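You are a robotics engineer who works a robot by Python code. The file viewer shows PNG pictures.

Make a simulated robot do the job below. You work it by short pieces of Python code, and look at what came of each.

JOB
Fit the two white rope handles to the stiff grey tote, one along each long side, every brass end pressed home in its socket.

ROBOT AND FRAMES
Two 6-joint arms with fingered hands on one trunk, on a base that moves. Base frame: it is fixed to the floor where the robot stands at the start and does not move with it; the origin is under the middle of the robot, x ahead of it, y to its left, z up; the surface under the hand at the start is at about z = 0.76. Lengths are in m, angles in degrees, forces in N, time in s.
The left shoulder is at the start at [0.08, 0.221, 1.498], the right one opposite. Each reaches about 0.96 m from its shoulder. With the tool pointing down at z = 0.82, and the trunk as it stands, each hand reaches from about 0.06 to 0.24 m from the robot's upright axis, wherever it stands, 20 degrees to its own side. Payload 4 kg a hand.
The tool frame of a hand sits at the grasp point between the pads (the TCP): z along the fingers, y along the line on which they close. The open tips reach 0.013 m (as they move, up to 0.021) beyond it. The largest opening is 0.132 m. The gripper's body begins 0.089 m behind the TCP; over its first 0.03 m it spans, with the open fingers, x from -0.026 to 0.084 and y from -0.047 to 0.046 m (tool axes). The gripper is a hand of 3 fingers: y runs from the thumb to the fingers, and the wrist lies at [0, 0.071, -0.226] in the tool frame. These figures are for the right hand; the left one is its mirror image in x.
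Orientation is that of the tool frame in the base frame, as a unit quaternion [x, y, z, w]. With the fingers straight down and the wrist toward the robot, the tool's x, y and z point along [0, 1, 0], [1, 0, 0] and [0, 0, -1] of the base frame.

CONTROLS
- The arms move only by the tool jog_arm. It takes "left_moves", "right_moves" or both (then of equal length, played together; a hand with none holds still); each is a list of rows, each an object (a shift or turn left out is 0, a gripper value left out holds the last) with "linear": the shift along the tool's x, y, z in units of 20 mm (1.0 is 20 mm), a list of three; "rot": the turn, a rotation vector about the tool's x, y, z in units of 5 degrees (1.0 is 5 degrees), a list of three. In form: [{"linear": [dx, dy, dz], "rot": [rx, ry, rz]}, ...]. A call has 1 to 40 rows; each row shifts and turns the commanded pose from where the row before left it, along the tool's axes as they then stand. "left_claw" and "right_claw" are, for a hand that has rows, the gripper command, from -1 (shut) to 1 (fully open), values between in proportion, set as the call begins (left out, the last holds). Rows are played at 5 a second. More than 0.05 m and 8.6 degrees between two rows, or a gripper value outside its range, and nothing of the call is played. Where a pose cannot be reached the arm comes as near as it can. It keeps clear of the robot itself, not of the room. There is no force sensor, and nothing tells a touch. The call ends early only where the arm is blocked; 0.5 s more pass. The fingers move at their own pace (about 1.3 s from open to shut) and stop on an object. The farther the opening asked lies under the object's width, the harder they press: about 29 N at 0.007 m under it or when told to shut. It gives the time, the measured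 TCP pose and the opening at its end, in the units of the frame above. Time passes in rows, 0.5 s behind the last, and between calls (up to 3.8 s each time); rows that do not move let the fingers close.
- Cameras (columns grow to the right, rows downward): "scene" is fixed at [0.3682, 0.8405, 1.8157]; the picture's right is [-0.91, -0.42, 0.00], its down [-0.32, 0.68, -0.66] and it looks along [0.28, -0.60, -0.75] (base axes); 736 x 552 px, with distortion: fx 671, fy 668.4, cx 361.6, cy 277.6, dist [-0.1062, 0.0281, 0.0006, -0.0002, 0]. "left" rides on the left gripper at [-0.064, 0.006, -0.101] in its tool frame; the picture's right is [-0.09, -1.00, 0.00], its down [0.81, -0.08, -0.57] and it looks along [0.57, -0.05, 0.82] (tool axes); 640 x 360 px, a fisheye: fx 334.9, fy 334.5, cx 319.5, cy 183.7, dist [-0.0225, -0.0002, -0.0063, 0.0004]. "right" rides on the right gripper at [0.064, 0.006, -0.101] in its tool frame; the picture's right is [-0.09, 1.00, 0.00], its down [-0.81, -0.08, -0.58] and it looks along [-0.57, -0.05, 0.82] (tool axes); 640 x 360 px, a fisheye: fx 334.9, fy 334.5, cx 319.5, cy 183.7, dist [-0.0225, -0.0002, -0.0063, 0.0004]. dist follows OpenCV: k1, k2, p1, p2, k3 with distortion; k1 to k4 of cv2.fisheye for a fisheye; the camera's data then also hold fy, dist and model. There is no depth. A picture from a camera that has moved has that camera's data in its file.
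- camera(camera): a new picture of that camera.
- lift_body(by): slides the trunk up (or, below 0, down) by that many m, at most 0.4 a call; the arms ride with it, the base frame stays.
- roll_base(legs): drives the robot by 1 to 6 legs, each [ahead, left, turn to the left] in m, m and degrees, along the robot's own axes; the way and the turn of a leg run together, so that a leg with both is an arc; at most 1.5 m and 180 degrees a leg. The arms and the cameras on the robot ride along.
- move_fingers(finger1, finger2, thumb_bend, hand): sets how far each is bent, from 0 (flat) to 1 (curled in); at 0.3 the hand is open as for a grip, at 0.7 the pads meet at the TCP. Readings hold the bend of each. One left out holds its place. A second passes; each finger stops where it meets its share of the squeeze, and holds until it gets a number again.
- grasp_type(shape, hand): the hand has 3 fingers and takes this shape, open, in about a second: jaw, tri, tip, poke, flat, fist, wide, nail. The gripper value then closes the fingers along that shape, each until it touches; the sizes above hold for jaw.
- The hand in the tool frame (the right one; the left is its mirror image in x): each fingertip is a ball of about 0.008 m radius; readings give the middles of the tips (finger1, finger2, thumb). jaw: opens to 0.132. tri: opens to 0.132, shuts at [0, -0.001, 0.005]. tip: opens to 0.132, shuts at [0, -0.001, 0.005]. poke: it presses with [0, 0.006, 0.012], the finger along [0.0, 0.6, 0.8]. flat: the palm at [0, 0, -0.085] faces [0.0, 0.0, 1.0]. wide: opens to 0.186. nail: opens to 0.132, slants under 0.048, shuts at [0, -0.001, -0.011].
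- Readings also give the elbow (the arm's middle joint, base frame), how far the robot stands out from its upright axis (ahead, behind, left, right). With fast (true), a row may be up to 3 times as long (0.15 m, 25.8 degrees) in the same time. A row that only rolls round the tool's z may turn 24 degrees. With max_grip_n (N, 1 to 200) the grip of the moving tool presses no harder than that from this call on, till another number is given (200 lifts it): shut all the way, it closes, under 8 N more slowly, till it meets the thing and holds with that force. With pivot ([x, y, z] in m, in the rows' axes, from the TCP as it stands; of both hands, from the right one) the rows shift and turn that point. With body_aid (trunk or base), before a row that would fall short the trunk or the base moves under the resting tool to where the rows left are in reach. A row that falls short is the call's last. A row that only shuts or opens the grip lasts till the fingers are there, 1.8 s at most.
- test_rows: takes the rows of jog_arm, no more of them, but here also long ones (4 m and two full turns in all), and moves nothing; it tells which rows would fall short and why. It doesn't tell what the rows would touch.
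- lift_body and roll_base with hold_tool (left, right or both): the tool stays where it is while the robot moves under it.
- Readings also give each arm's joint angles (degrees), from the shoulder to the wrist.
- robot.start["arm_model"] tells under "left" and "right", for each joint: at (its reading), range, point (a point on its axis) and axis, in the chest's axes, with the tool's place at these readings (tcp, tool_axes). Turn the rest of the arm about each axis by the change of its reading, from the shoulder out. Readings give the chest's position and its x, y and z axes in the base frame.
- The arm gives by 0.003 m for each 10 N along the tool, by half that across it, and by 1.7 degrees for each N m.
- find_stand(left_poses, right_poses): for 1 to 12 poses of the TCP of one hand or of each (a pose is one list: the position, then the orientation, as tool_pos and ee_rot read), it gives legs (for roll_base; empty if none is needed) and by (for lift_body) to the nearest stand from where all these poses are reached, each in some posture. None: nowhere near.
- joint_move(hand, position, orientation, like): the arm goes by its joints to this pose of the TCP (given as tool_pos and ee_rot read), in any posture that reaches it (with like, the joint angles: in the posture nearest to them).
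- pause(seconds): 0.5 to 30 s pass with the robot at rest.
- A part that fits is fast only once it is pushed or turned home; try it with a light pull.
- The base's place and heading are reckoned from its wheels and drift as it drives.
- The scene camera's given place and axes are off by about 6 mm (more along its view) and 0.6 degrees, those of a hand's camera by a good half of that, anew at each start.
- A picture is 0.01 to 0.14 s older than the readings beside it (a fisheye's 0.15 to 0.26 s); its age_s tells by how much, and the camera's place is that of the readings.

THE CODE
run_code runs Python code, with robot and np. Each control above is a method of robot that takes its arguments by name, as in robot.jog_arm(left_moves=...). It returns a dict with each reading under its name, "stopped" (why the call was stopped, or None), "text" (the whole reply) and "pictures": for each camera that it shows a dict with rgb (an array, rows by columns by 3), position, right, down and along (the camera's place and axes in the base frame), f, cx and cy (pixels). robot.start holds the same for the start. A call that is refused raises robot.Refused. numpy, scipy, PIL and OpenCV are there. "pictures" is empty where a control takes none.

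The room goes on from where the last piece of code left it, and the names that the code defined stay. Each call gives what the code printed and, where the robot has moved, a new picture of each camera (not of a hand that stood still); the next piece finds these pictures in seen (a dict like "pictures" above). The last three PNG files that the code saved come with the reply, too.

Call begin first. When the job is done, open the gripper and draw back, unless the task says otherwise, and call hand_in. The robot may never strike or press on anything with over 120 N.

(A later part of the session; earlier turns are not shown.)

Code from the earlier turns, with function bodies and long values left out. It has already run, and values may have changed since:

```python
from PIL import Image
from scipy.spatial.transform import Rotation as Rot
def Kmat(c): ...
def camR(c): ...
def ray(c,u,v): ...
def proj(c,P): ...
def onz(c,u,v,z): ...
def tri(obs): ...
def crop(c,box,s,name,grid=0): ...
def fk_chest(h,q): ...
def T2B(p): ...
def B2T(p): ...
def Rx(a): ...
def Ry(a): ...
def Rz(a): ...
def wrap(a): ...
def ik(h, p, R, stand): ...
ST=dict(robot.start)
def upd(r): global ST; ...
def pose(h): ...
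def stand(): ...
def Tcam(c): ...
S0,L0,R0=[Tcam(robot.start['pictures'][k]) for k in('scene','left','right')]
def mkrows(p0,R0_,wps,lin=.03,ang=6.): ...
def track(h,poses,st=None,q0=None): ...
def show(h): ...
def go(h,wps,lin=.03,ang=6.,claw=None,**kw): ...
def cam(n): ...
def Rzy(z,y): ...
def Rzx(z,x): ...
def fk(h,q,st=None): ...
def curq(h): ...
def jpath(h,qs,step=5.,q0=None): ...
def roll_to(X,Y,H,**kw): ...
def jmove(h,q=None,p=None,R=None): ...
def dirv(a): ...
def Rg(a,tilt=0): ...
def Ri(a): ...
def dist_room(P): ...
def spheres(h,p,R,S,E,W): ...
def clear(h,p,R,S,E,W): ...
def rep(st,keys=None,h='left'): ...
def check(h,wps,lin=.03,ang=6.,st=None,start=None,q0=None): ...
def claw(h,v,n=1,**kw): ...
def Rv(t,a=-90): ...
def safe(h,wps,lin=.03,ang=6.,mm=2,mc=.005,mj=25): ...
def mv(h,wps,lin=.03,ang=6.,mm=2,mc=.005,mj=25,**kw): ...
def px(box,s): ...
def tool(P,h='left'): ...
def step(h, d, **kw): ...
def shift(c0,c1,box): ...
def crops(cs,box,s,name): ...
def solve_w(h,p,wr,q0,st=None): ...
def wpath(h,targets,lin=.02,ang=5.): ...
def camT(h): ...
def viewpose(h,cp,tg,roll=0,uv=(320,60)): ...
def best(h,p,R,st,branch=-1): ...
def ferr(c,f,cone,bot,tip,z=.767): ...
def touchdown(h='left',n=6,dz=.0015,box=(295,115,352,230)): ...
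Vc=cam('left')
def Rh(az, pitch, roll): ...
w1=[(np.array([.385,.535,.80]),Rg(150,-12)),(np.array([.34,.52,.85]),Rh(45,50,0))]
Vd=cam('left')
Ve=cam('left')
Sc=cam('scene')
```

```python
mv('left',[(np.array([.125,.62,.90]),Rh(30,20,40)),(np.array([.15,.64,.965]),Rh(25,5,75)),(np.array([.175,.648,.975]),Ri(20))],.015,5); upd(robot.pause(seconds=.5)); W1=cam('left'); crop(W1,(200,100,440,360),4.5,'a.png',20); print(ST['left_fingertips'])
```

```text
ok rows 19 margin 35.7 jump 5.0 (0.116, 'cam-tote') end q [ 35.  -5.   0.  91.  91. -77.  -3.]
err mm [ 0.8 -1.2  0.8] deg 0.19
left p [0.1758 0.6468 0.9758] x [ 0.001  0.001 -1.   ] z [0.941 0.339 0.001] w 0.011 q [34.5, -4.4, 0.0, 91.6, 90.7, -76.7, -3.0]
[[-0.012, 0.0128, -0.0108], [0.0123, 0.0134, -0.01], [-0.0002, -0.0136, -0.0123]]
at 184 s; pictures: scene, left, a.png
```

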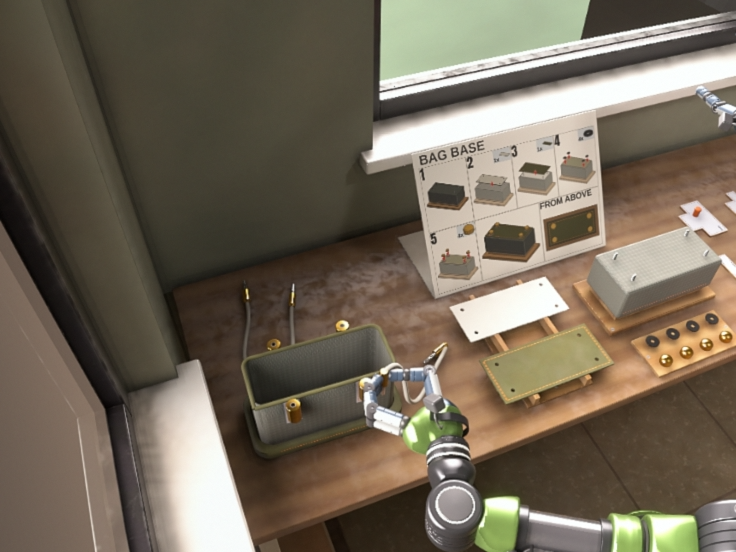

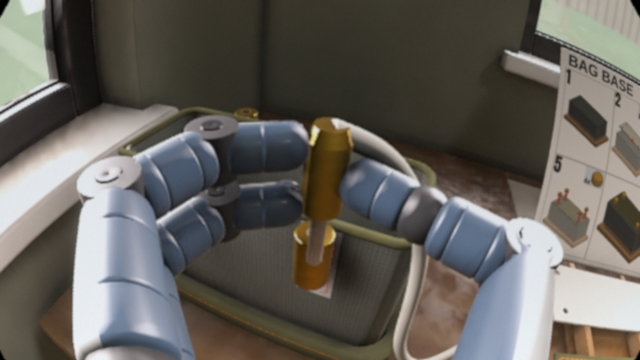

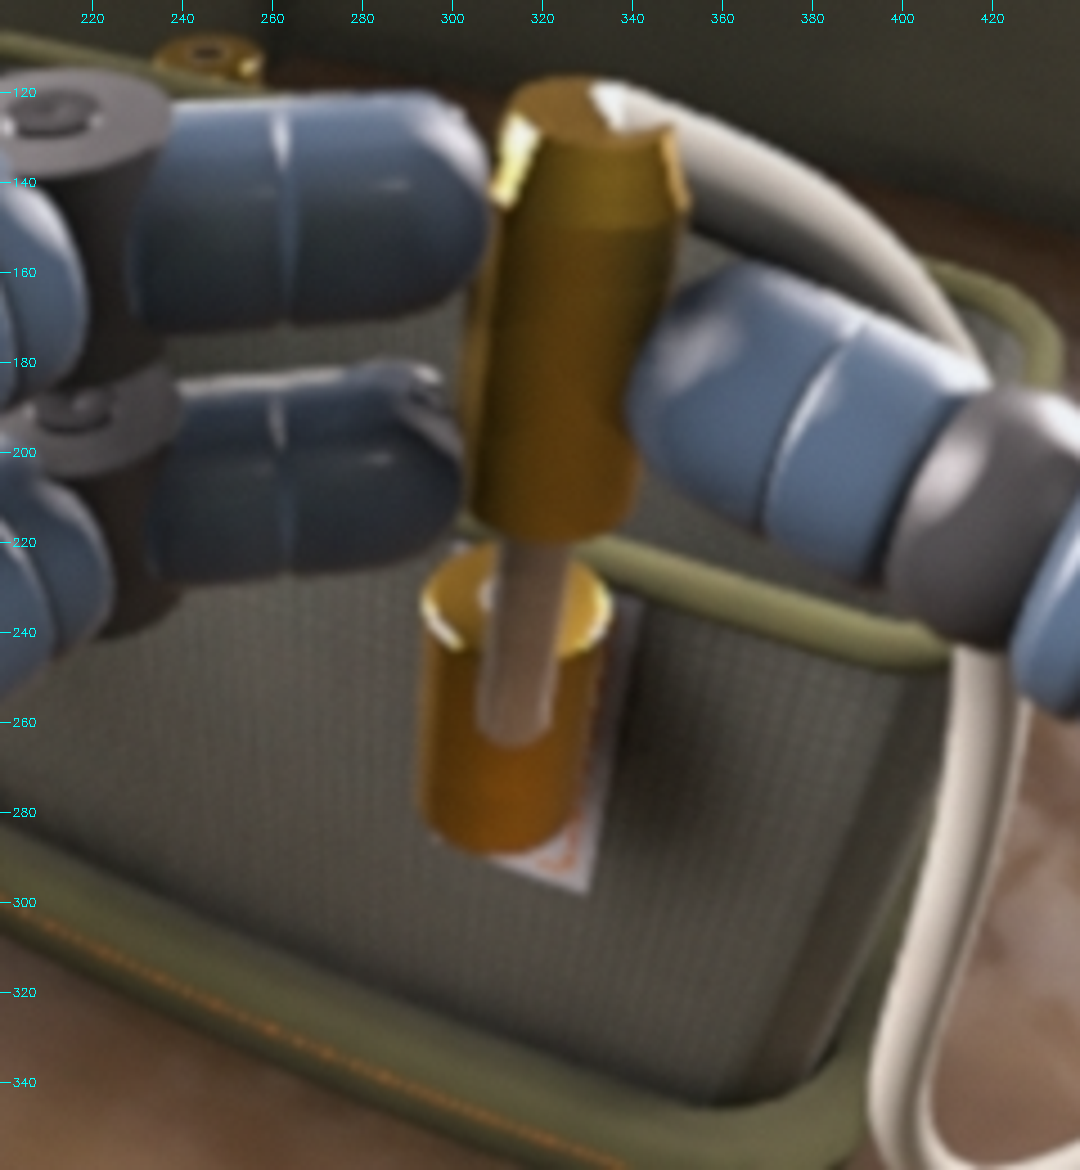

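```python
def armsph(h,p=None,R=None,q=None):
    if q is None: q=curq(h)
    p_,R_,S,E,W=fk(h,q); P,r,nm=spheres(h,p_,R_,S,E,W)
    ex=[[0,.04,-.05],[0,-.04,-.05],[0,0,-.01]]
    return np.vstack([P]+[p_+R_@np.array(e) for e in ex]),np.concatenate([r,[.03,.025,.03]])
def armgap(ql,qr):
    A,ra=armsph('left',q=ql);B,rb=armsph('right',q=qr)
    return round(float((np.linalg.norm(A[:,None]-B[None],axis=2)-ra[:,None]-rb[None]).min()),3)
ql=best('left',[.21,.655,.94],Ri(20),stand())[1]
for cp in ([.19,.42,.99],[.22,.42,.99]):
  for ro in (-30,0,30,60,90,120):
    p,R=viewpose('right',np.array(cp),[.2,.655,.92],ro,(320,65)); m,q,c=best('right',p,R,stand(),0)
    print(cp,ro,p,np.round(R[:,2],2),round(m),None if q is None else (np.round(q),c,armgap(ql,q)))
```

```text
[0.19, 0.42, 0.99] -30 [0.2125 0.5195 0.9273] [-0.08  0.99 -0.06] 33 (array([-22.,  26.,   0.,  52.,  67., -82., -35.]), (0.079, 'palm-plates'), 0.044)
[0.19, 0.42, 0.99] 0 [0.1943 0.5189 0.9226] [ 0.04  1.   -0.03] 34 (array([-24.,  22.,   0.,  50.,  88., -81., -20.]), (0.064, 'wrist-plates'), 0.04)
[0.19, 0.42, 0.99] 30 [0.1762 0.521  0.9272] [ 0.17  0.98 -0.06] 40 (array([-28.,  16.,   0.,  55., 109., -73.,  -4.]), (0.042, 'wrist-plates'), 0.035)
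[0.19, 0.42, 0.99] 60 [0.163  0.5254 0.94  ] [ 0.26  0.95 -0.15] 33 (array([-35.,  10.,   0.,  65., 131., -57.,  11.]), (0.048, 'wrist-plates'), 0.031)
[0.19, 0.42, 0.99] 90 [0.1583 0.5307 0.9574] [ 0.29  0.91 -0.28] 10 (array([ -41.,    6.,    0.,   76.,  -26.,   36., -162.]), (0.081, 'wrist-plates'), 0.029)
[0.19, 0.42, 0.99] 120 [0.1633 0.5357 0.9748] [ 0.26  0.88 -0.4 ] 7 (array([ -45.,    5.,    0.,   85., -157.,  -15.,   -5.]), (0.133, 'wrist-plates'), 0.029)
[0.22, 0.42, 0.99] -30 [0.2297 0.5216 0.9274] [-0.21  0.98 -0.06] 16 (array([-20.,  38.,   0.,  31.,  65., -87., -46.]), (0.079, 'palm-plates'), 0.05)
[0.22, 0.42, 0.99] 0 [0.2117 0.5186 0.9227] [-0.08  1.   -0.03] 15 (array([-21.,  34.,   0.,  30.,  85., -90., -29.]), (0.064, 'wrist-plates'), 0.045)
[0.22, 0.42, 0.99] 30 [0.1935 0.5185 0.9273] [ 0.04  1.   -0.06] 28 (array([-24.,  24.,   0.,  43., 105., -84.,  -4.]), (0.042, 'wrist-plates'), 0.039)
[0.22, 0.42, 0.99] 60 [0.1798 0.5211 0.94  ] [ 0.14  0.98 -0.15] 40 (array([-29.,  14.,   0.,  59., 124., -68.,  18.]), (0.048, 'wrist-plates'), 0.034)
[0.22, 0.42, 0.99] 90 [0.1745 0.5258 0.9575] [ 0.18  0.94 -0.28] 27 (array([ -35.,    8.,    0.,   73.,  -41.,   44., -145.]), (0.081, 'wrist-plates'), 0.031)
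[0.22, 0.42, 0.99] 120 [0.1789 0.5314 0.9749] [ 0.14  0.91 -0.4 ] 38 (array([ -39.,    6.,    0.,   84.,  -26.,   16., -134.]), (0.132, 'wrist-plates'), 0.032)
at 184 s; pictures: none, as the robot has not moved
```

```python
pv,Rvw=viewpose('right',np.array([.20,.405,.99]),[.2,.655,.92],0,(320,65)); qv=best('right',pv,Rvw,stand())[1]; print(qv)
def pathgap(h,w):
    o='right' if h=='left' else 'left'; qo=curq(o); rows,poses=mkrows(*pose(h),w,.04,8); t=track(h,poses)
    return min(armgap(*( (x[0],qo) if h=='left' else (qo,x[0]))) for x in t if x)
w=jpath('right',[[-10,15,0,85,70,-65,-15],qv],step=4)
print(np.array([x[0] for x in w[::3]]),pathgap('right',w))
if pathgap('right',w)>.03:
    mv('right',w,.045,8,claw=-.4); upd(robot.pause(seconds=.5)); X1=cam('right'); W1=cam('left'); crop(X1,(220,0,420,160),6,'a.png',20)
```

```text
[-21.7241  23.4241   0.      47.7854  87.2219 -85.4159 -22.0847]
[[ 0.423  -0.0637  1.2021]
 [ 0.4539  0.0247  1.1595]
 [ 0.4651  0.1165  1.1254]
 [ 0.4588  0.2069  1.1004]
 [ 0.4381  0.2921  1.0846]
 [ 0.4068  0.3696  1.0774]
 [ 0.3674  0.4314  1.0557]
 [ 0.3166  0.468   1.0002]
 [ 0.2593  0.4923  0.9563]
 [ 0.2001  0.505   0.9242]] 0.069
ok rows 28 margin 11.4 jump 4.1 (0.062, 'wrist-plates') end q [-22.  23.   0.  48.  87. -85. -22.]
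err mm [ 1.3  0.1 -0. ] deg 0.36
right p [0.2013 0.5052 0.9242] x [-0.094  0.021  0.995] z [-0.     1.    -0.021] w 0.0396 q [-21.6, 23.1, 0.0, 49.2, 87.0, -85.1, -21.0]
at 191 s; pictures: scene, right, a.png
```

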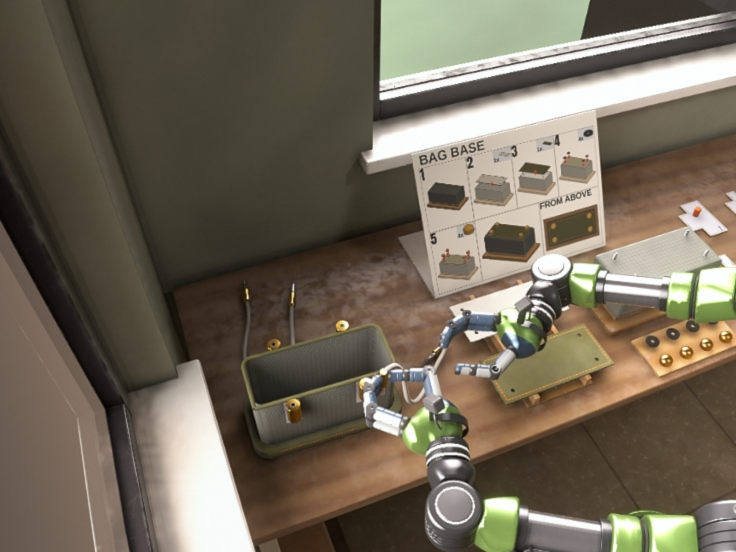

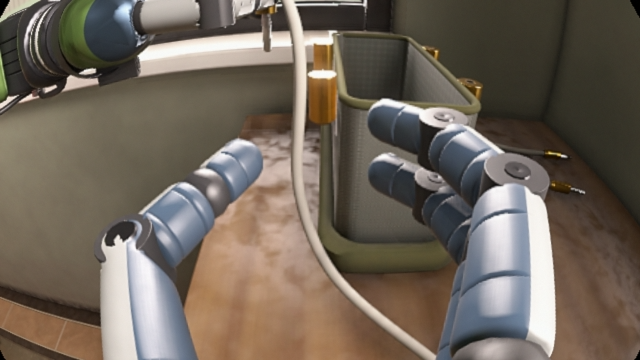

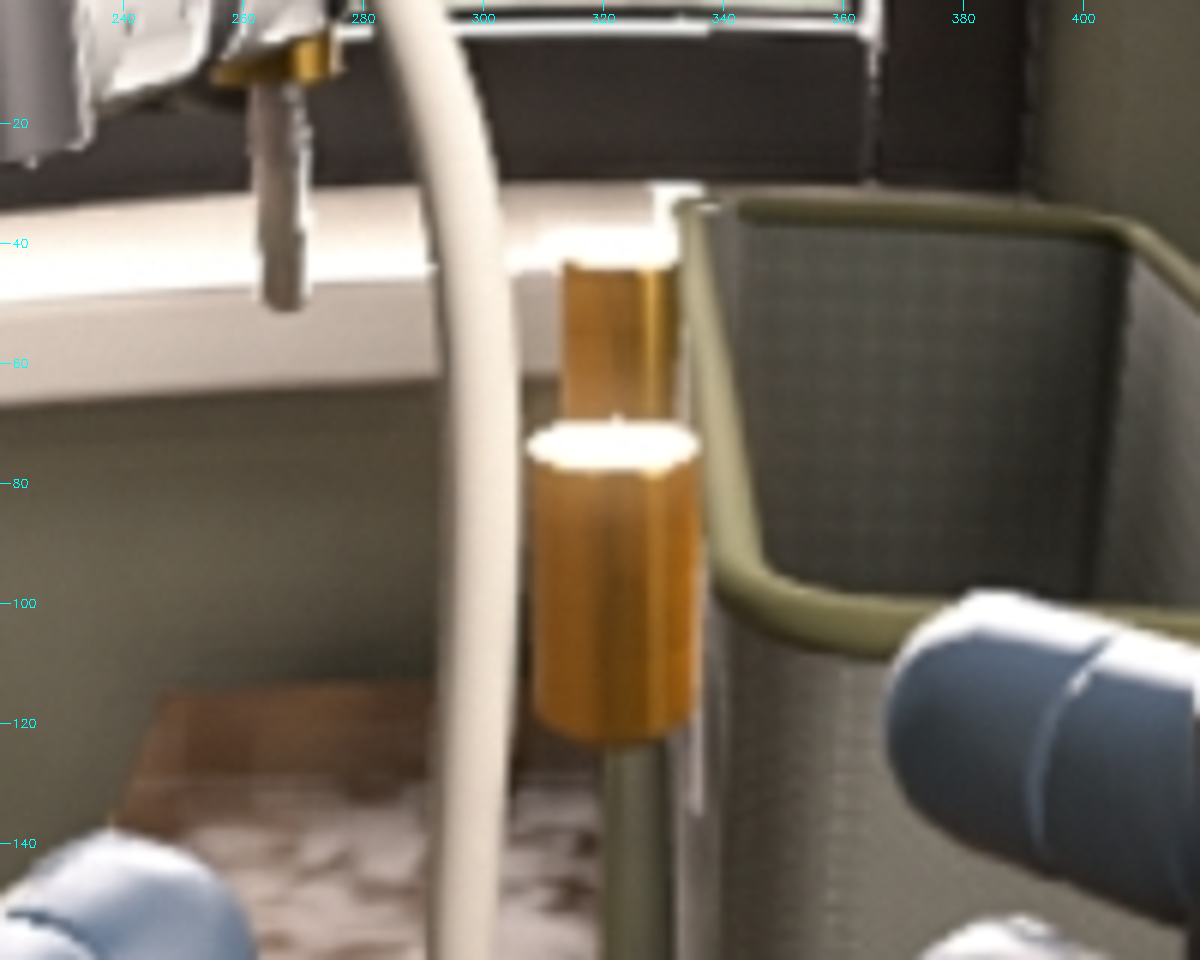

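```python
crop(W1,(270,100,370,300),6,'a.png',10)
fr=px((220,0),6); fl=px((200,100),4.5)
sock,e=tri([(X1,*fr(613,444)),(W1,*fl(516,603))]); print('sock',sock,e)
tip,e=tri([(X1,*fr(283,303)),(W1,*fl(513,722))]); print('tip',tip,e,tool(tip))
bot,e=tri([(X1,*fr(277,68)),(W1,*fl(553,503))]); print('bot',bot,e,tool(bot))
d=(tip-bot);print(d/np.linalg.norm(d),np.linalg.norm(d))
print('NL',onz(X1,*fr(620,246),sock[2]))
```

```text
sock [0.2041 0.6574 0.9137] [array([ 0.1, -0.1]), array([-0. ,  0.3])]
tip [0.1646 0.645  0.9371] [array([ 0.8, -0.8]), array([-0.1,  2.1])] [ 38.3995   1.0581 -11.2375]
bot [0.1643 0.6439 0.9657] [array([-0.6,  0.7]), array([ 0.2, -1.9])] [  9.8044   0.1385 -11.8401]
[ 0.0101  0.0381 -0.9992] 0.02861617663619417
NL [0.2062 0.7876 0.9137]
at 191 s; pictures: a.png
```

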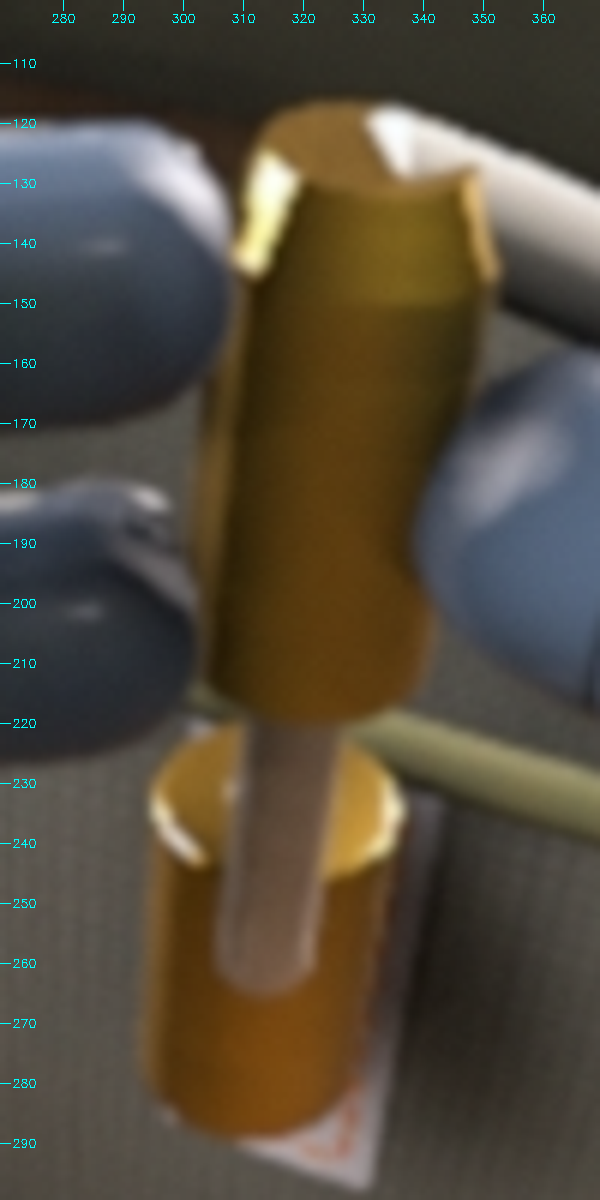

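```python
def rel(h,dp,rv=(0,0,0),about=None,lin=.01,ang=3.,**kw):
    # shift a point riding with the tool by dp and turn about it by rv (deg, table axes)
    p,R=pose(h); Q=Rot.from_rotvec(np.radians(rv)).as_matrix(); c=p if about is None else np.array(about)
    rows,_=mkrows(p,R,[(c+np.array(dp)+Q@(p-c),Q@R)],lin,ang)
    r=upd(robot.jog_arm(**{h+'_moves':rows},**kw)); p1,R1=pose(h); print('moved',np.round((p1-p)*1000,1),'now',p1,'w',ST[h+'_grip_width']); return r
def look(boxl=(270,180,370,300),boxr=(280,20,370,120),sl=7,sr=8.4,name='a.png'):
    global CL,CR,fl,fr
    upd(robot.pause(seconds=.5)); CL=cam('left'); CR=cam('right'); fl=px(boxl,sl); fr0=px(boxr,sr)
    crop(CL,boxl,sl,'l.jpg',10); crop(CR,boxr,sr,'r.jpg',10)
    a=np.array(Image.fromarray(CL['rgb']).crop(boxl).resize((int((boxl[2]-boxl[0])*sl),int((boxl[3]-boxl[1])*sl)),Image.BICUBIC))
    b=np.array(Image.fromarray(CR['rgb']).crop(boxr).resize((int((boxr[2]-boxr[0])*sr),int((boxr[3]-boxr[1])*sr)),Image.BICUBIC))
    H=max(a.shape[0],b.shape[0]); pad=lambda x:np.pad(x,((0,H-x.shape[0]),(0,0),(0,0)))
    Image.fromarray(np.hstack([pad(a),pad(b)])).save(name); off=a.shape[1]; fr=lambda X,Y:fr0(X-off,Y)
rel('left',sock-tip+[0,0,.008],rv=(-2,.5,0),about=tip); look()
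```

```text
moved [ 39.5  14.4 -17.1] now [0.215  0.6622 0.9584] w 0.011
at 193 s; pictures: scene, left, a.png
```

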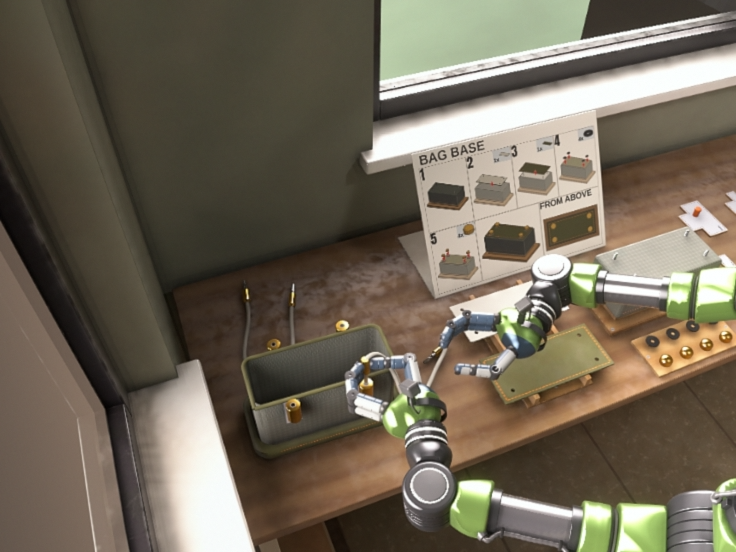

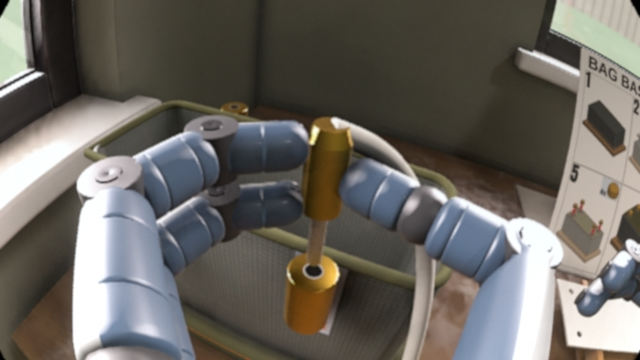

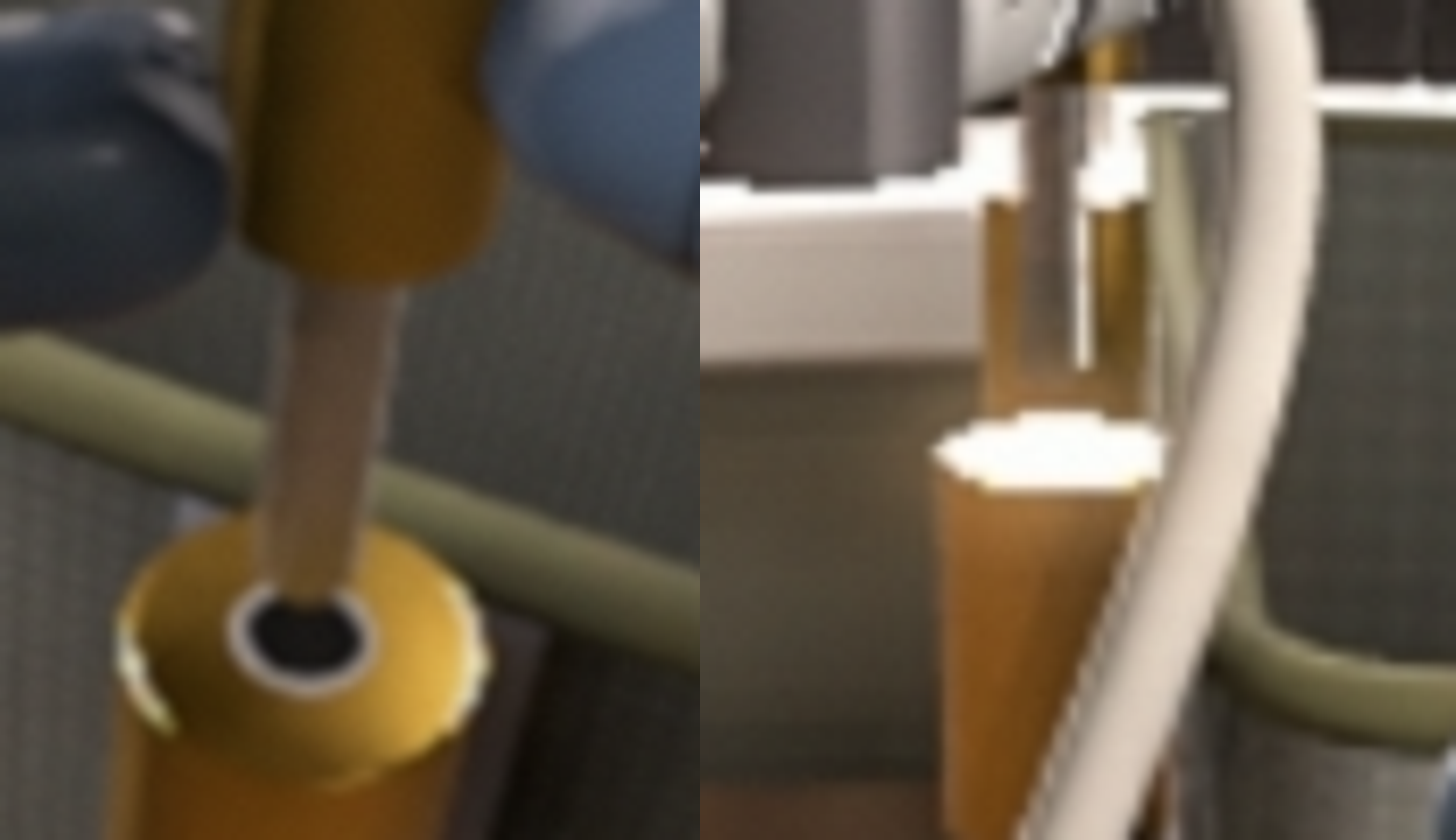

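```python
s_,e=tri([(CL,*fl(305,638)),(CR,*fr(1057,450))]); t_,e2=tri([(CL,*fl(308,570)),(CR,*fr(1058,372))]); print((s_-t_)*1000,e,e2)
rel('left',[0,0,-.005],lin=.003); rel('left',[0,0,-.005],lin=.002); look()
```

```text
[ 0.2572 -0.4485 -7.1364] [array([-0.,  0.]), array([ 0., -0.])] [array([ 0.1, -1. ]), array([-0.4,  0.3])]
moved [ 1.2 -0.6 -4. ] now [0.2164 0.6617 0.9545] w 0.011
moved [-1.9 -1.4 -5.5] now [0.2145 0.6603 0.949 ] w 0.011
at 197 s; pictures: scene, left, a.png
```

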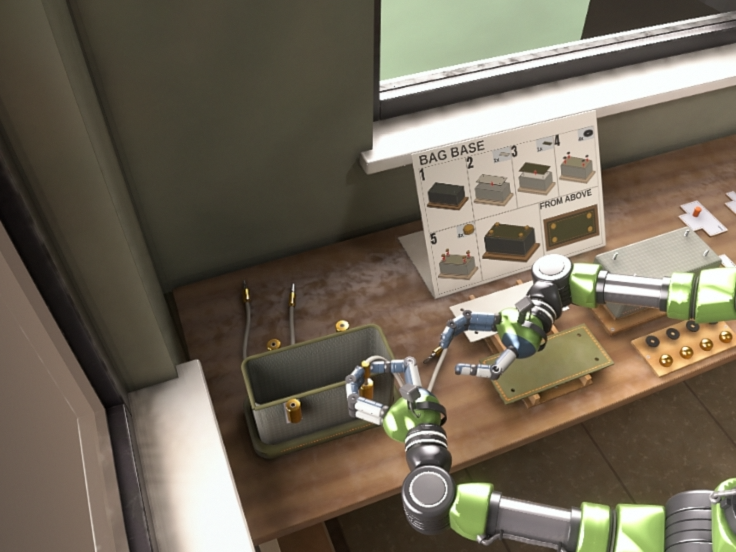

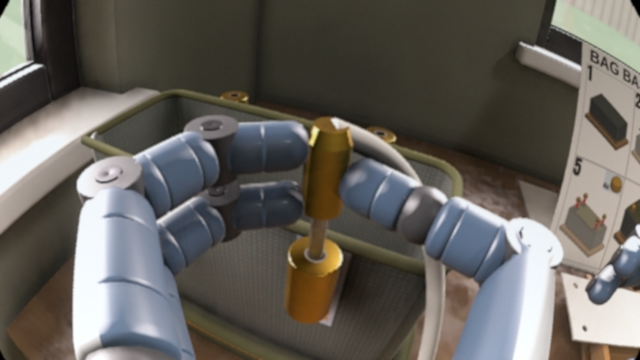

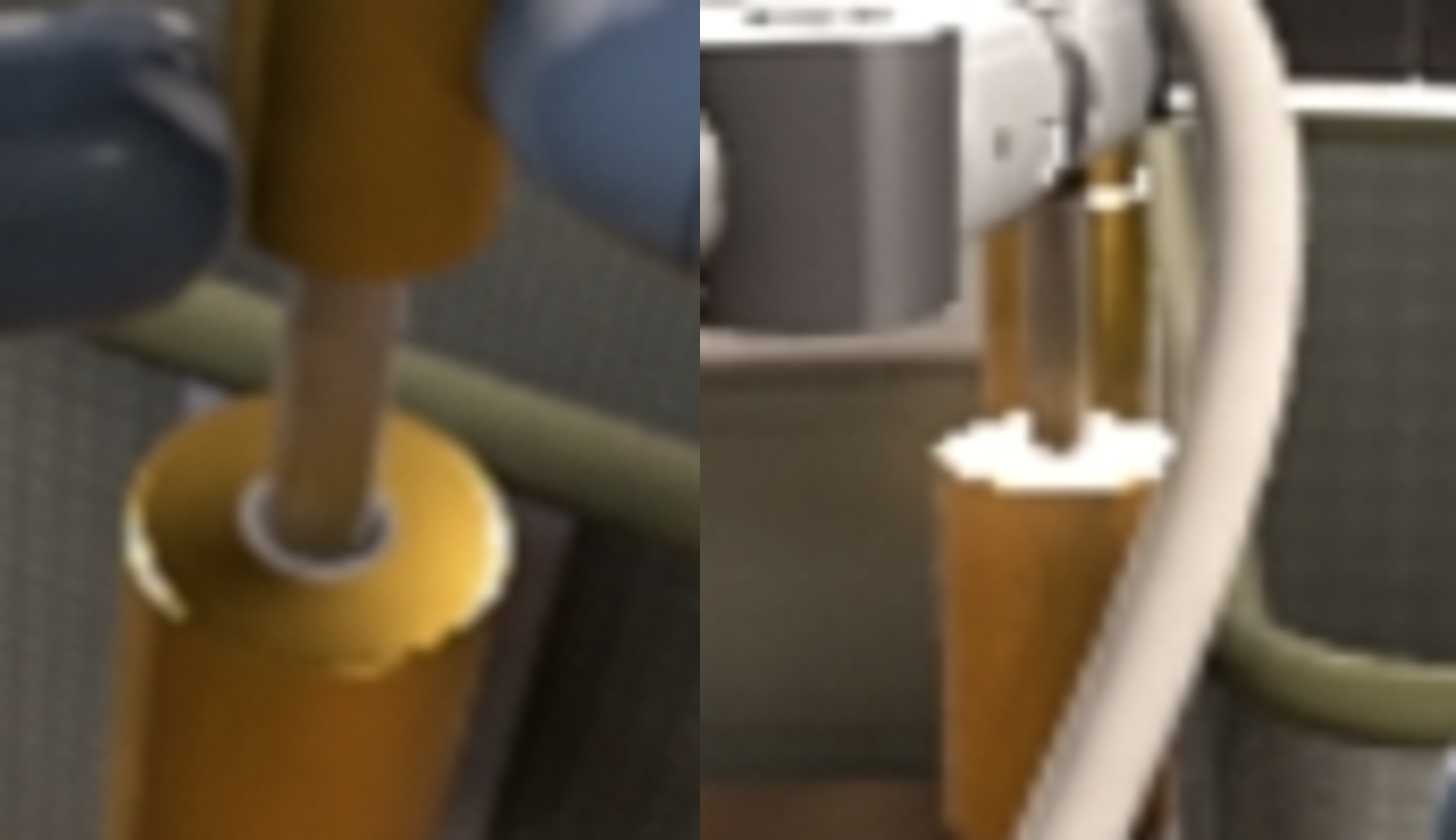

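```python
C0=CL; rel('left',[0,0,-.010],lin=.002); look((270,110,370,280),(280,10,380,120),5,7.7); print(shift(C0,CL,(305,115,350,215)))
```

```text
moved [-0.  -0.6 -8.5] now [0.2144 0.6597 0.9405] w 0.011
[ 0.64 -3.23  0.94]
at 201 s; pictures: scene, left, a.png
```

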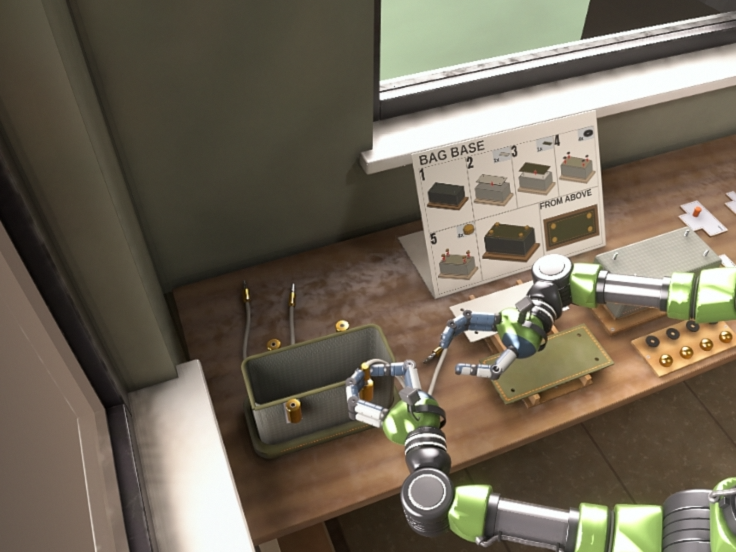

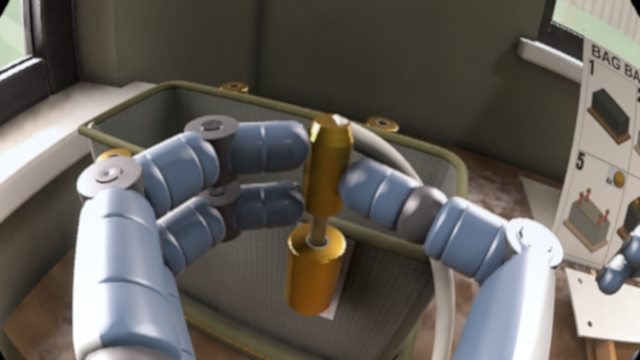

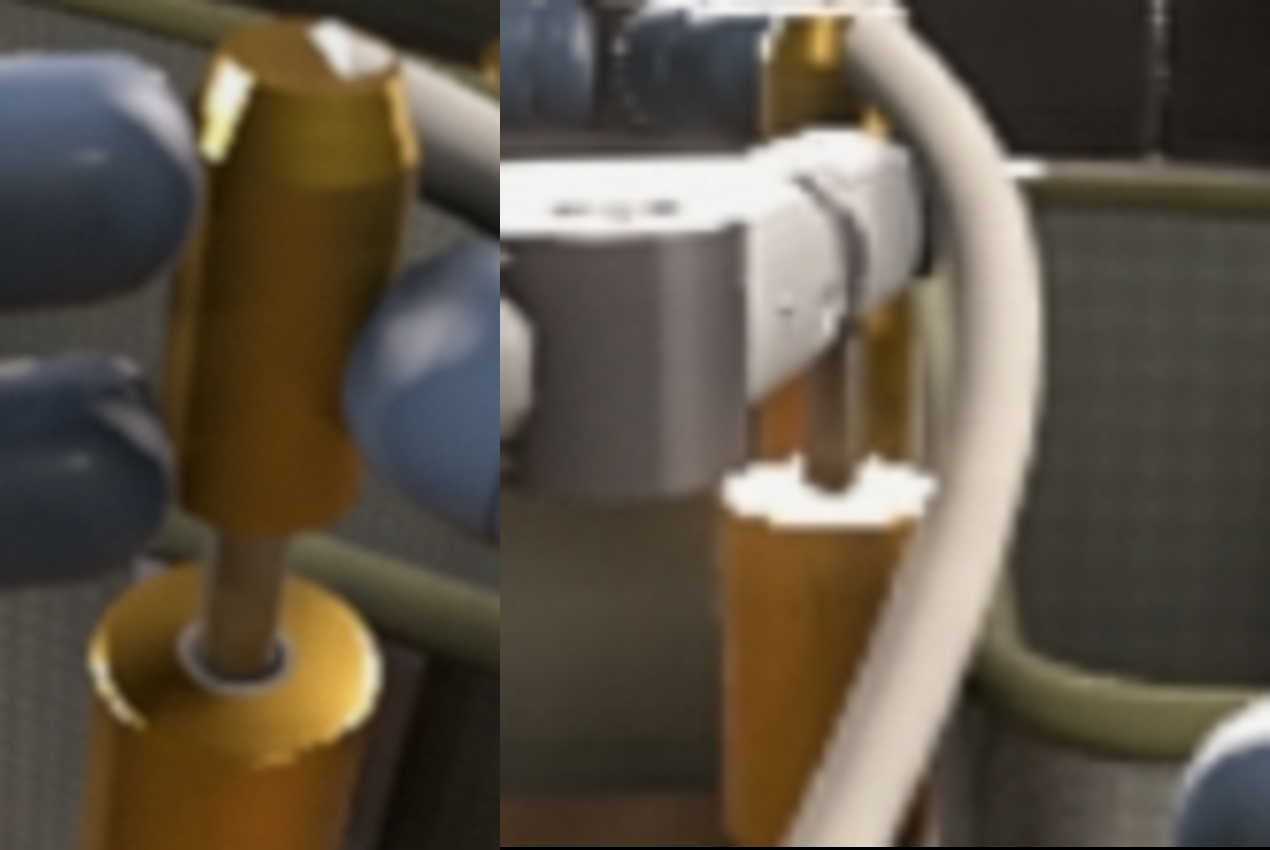

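```python
claw('left',-1,n=2,max_grip_n=20); C0=cam('left'); rel('left',[0,0,-.008],lin=.002); look((270,110,370,280),(280,10,380,120),5,7.7); print(shift(C0,CL,(305,112,350,210)))
```

```text
-1 w 0.01 [[-0.0122, 0.0123, -0.0105], [0.012, 0.012, -0.0106], [0.0, -0.0135, -0.0138]] [0.73, 0.73, 0.53]
moved [ 0.1  0.8 -6.3] now [0.2146 0.6606 0.9337] w 0.01
[-0.08 -1.06  0.96]
at 203 s; pictures: scene, left, a.png
```

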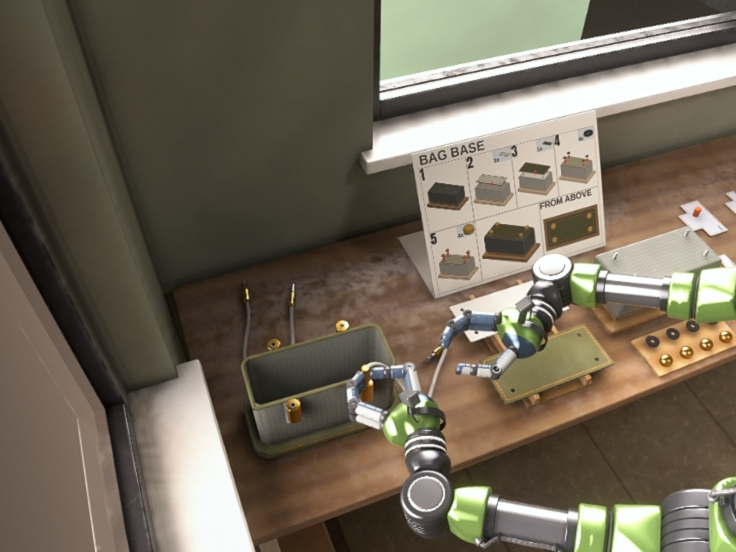

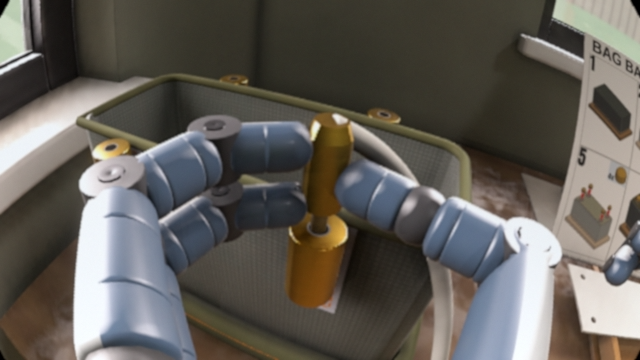

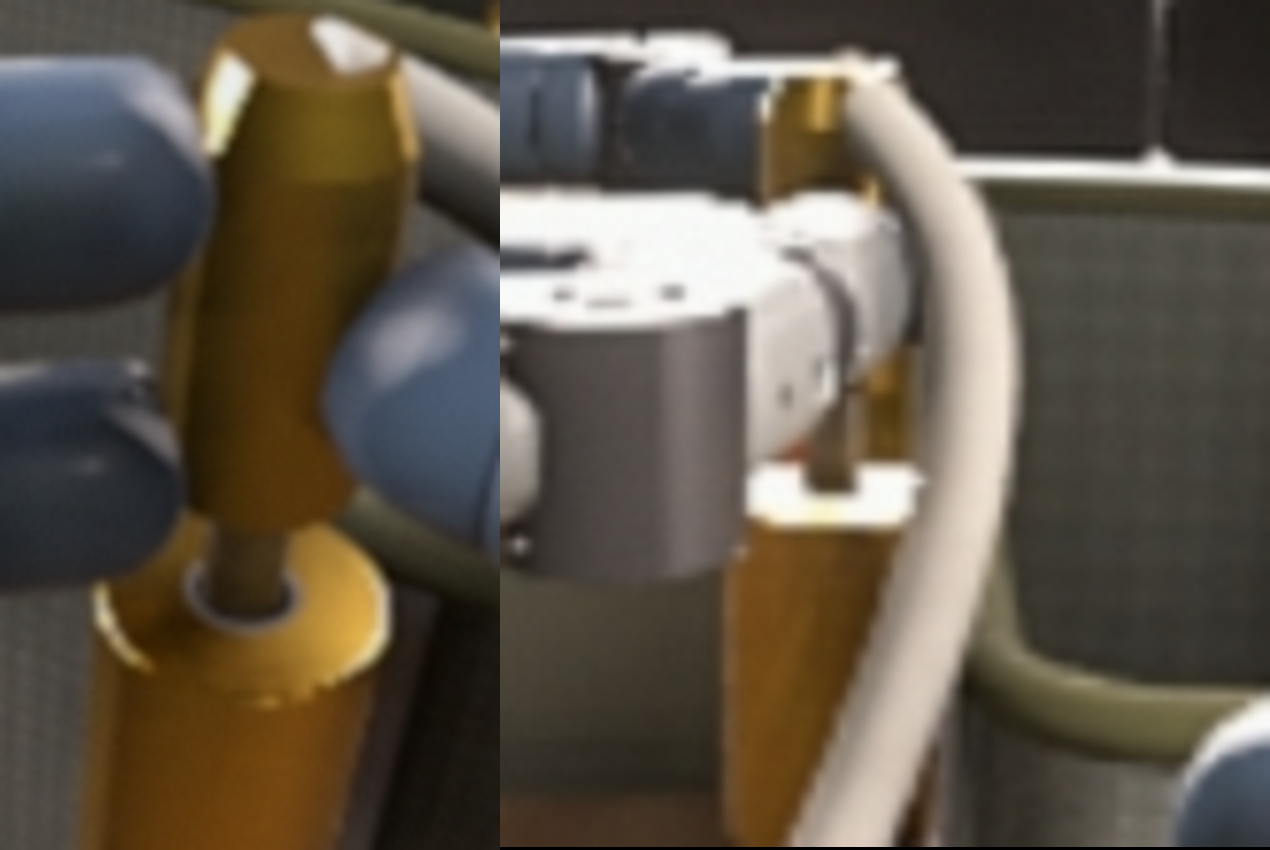

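```python
rel('left',[0,0,-.003],lin=.0015); rel('left',[0,0,.003],lin=.003); claw('left',-.6); rel('left',[0,0,.007]); look((270,110,370,280),(280,10,380,120),5,7.7)
```

```text
moved [-1.4 -0.4 -0.8] now [0.2133 0.6602 0.9328] w 0.01
moved [ 0.1 -0.3 -0.4] now [0.2134 0.6599 0.9324] w 0.0092
-0.6 w 0.0274 [[-0.0124, 0.0217, -0.0099], [0.0111, 0.0217, -0.0111], [-0.0006, -0.0228, -0.012]] [0.68, 0.67, 0.48]
moved [-1.6 -0.9  6.3] now [0.2132 0.6613 0.9381] w 0.026
at 207 s; pictures: scene, left, a.png
```

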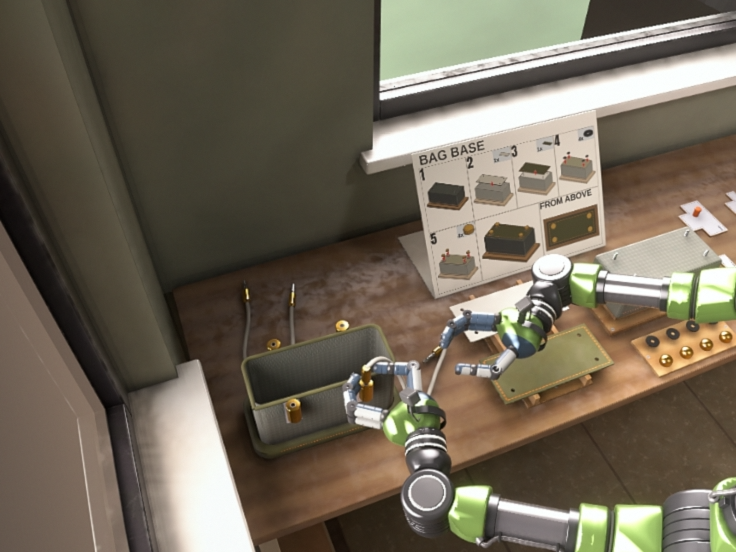

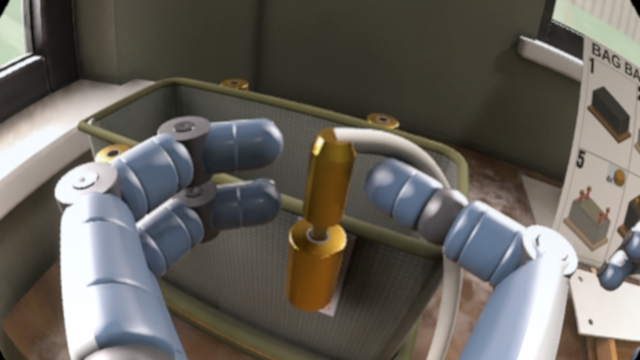

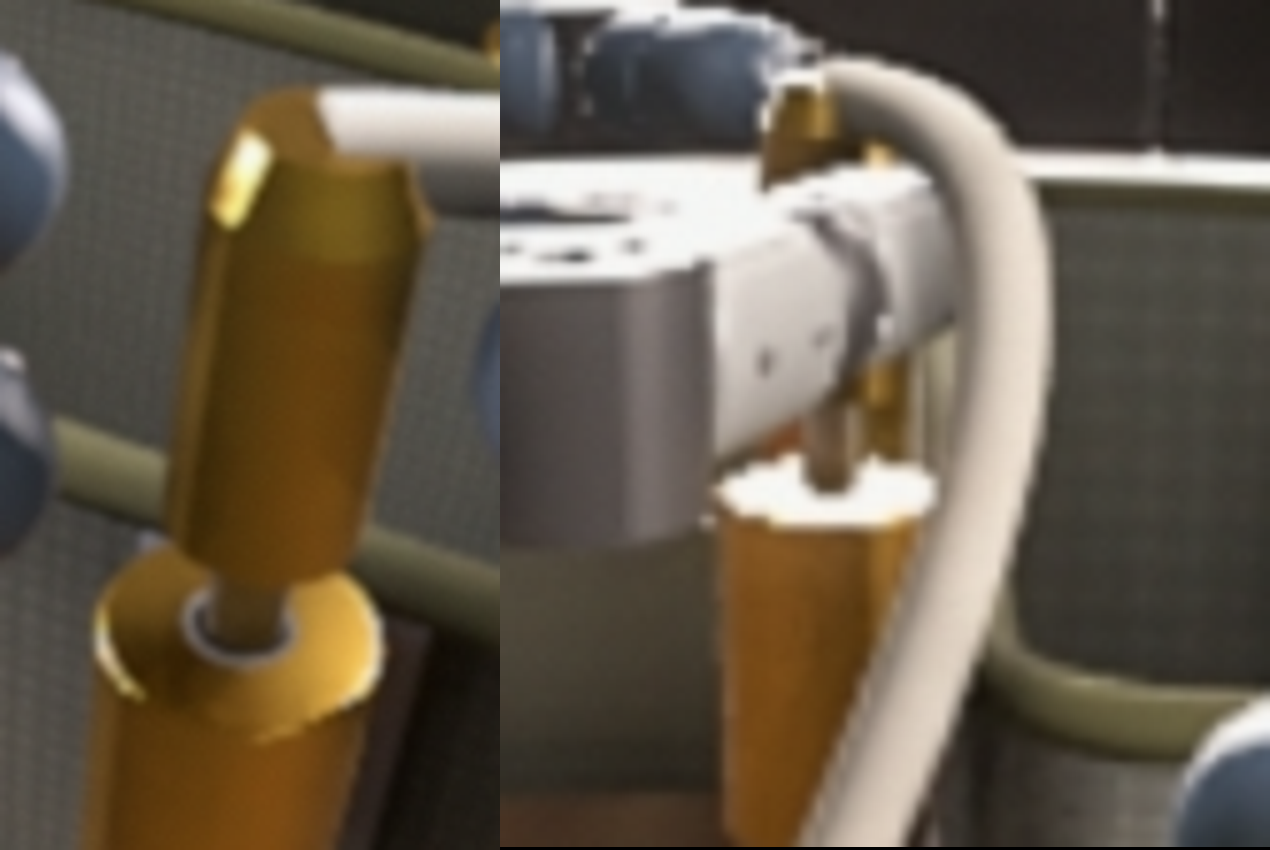

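```python
claw('left',-1,n=2,max_grip_n=25); look((270,110,370,280),(280,10,380,120),5,7.7,'b.png'); C0=CL
rel('left',[0,0,-.006],lin=.0015); look((270,110,370,280),(280,10,380,120),5,7.7); print(shift(C0,CL,(305,125,350,215)),ST['left_fingertips'])
```

```text
-1 w 0.0084 [[-0.0119, 0.0109, -0.0108], [0.012, 0.0121, -0.012], [0.0002, -0.0135, -0.0131]] [0.73, 0.73, 0.54]
moved [ 1.3 -1.3 -0.9] now [0.2158 0.6601 0.9373] w 0.0085
[ 0.07 -1.25  0.98] [[-0.0119, 0.0109, -0.0108], [0.012, 0.0121, -0.012], [0.0002, -0.0135, -0.0131]]
at 211 s; pictures: scene, left, b.png, a.png
```

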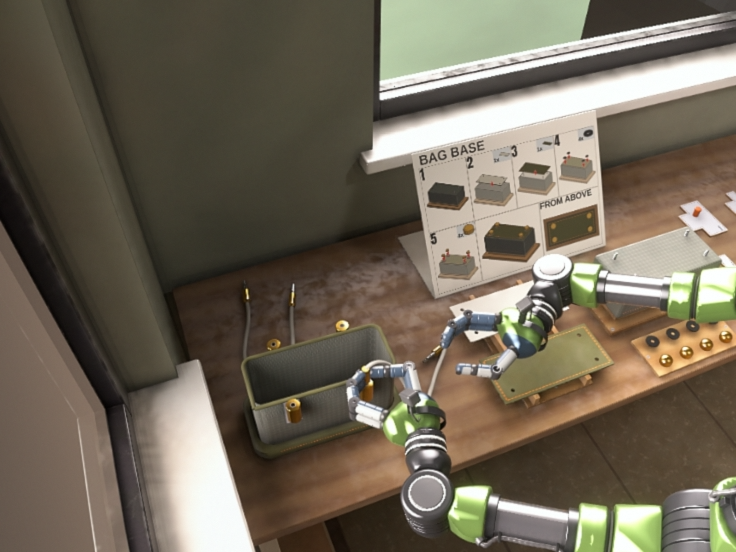

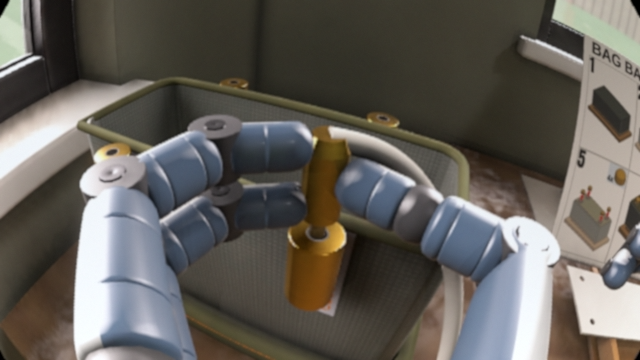

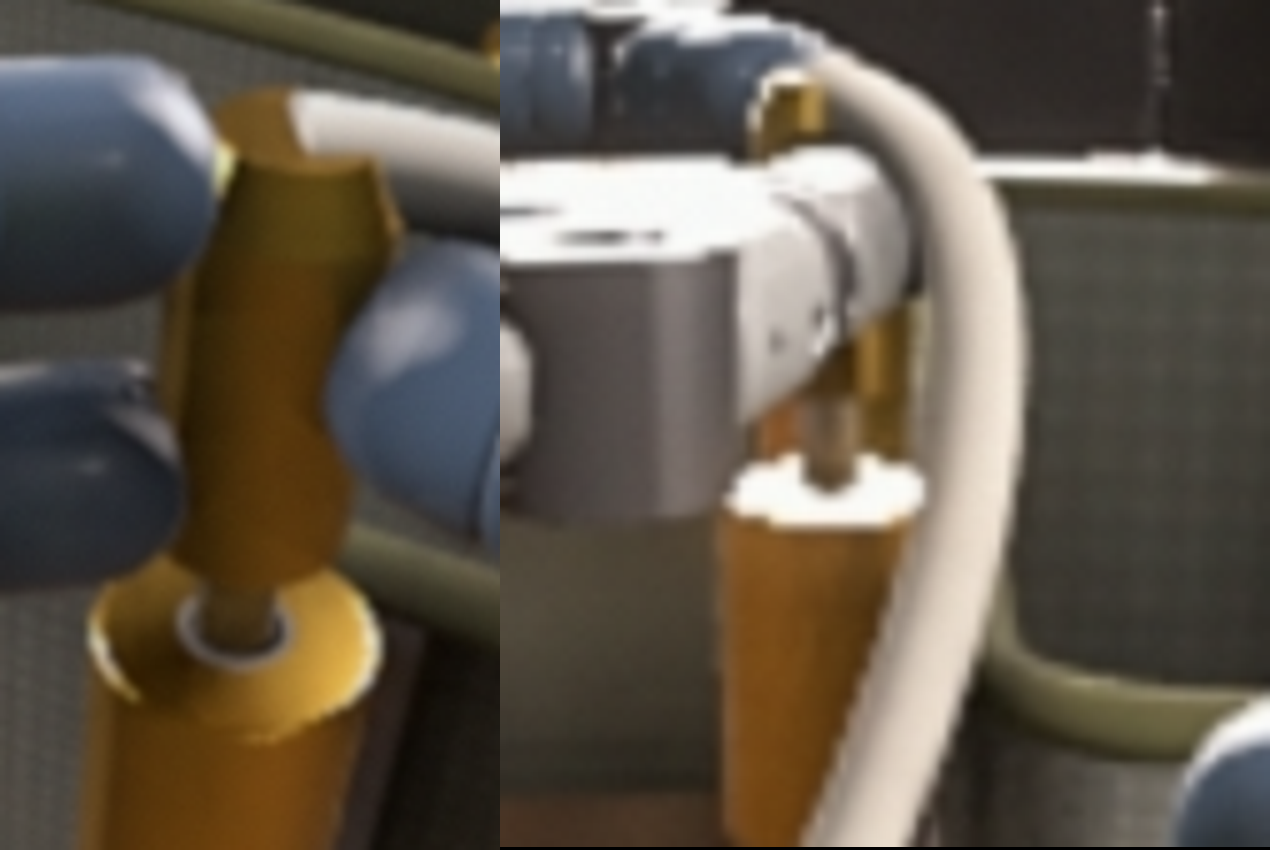

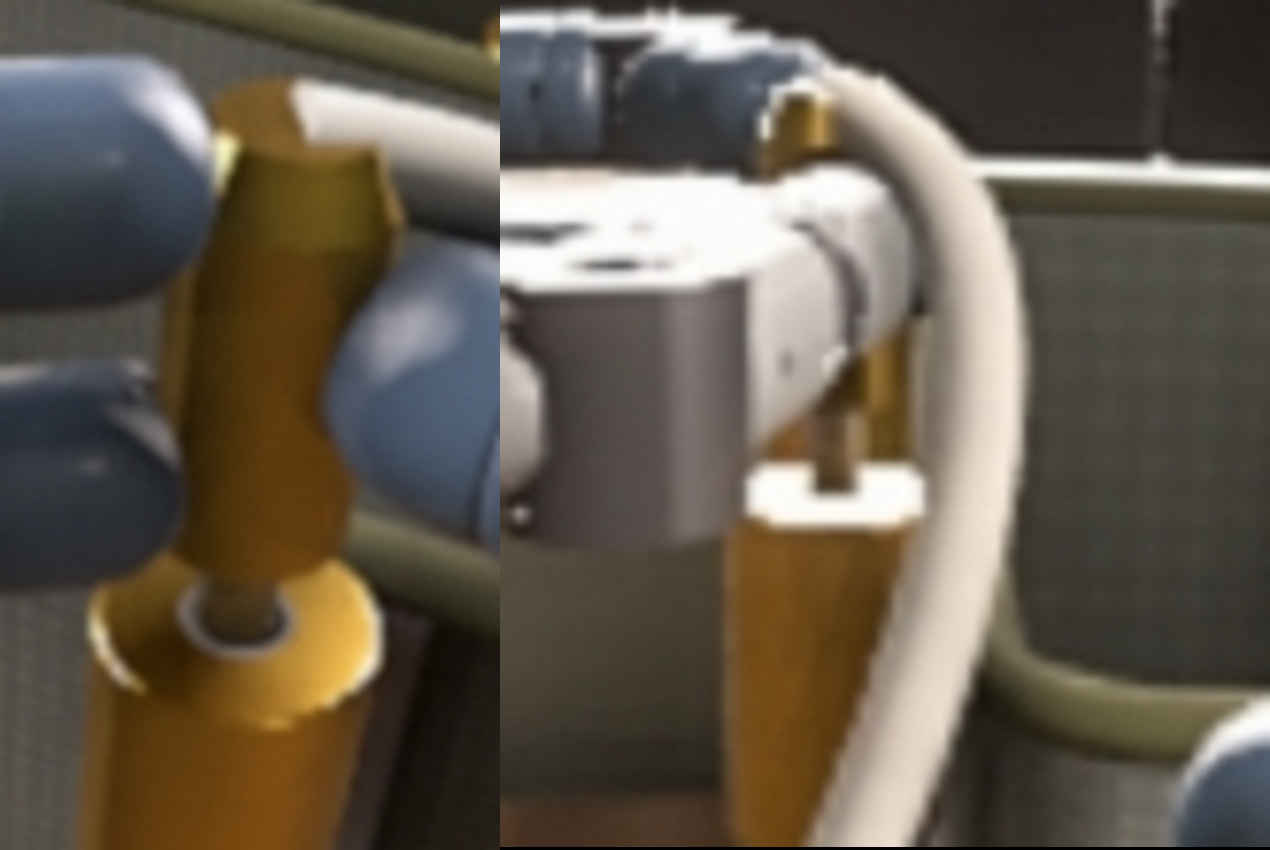

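```python
C0=CL; rel('left',[0,0,-.003],lin=.001); look((270,110,370,280),(280,10,380,120),5,7.7); print(shift(C0,CL,(305,125,350,215)),ST['left_fingertips']); show('left')
```

```text
moved [-0.6 -0.1 -3.6] now [0.2154 0.66   0.9335] w 0.0088
[-0.18  0.03  1.  ] [[-0.0117, 0.0121, -0.0115], [0.012, 0.0121, -0.012], [0.0002, -0.0135, -0.0131]]
left p [0.2153 0.6599 0.9334] x [-0.011 -0.03  -0.999] z [ 0.94   0.339 -0.021] w 0.0088 q [30.6, 2.2, 0.0, 77.8, 93.2, -73.1, -8.9]
at 212 s; pictures: scene, left, a.png
```

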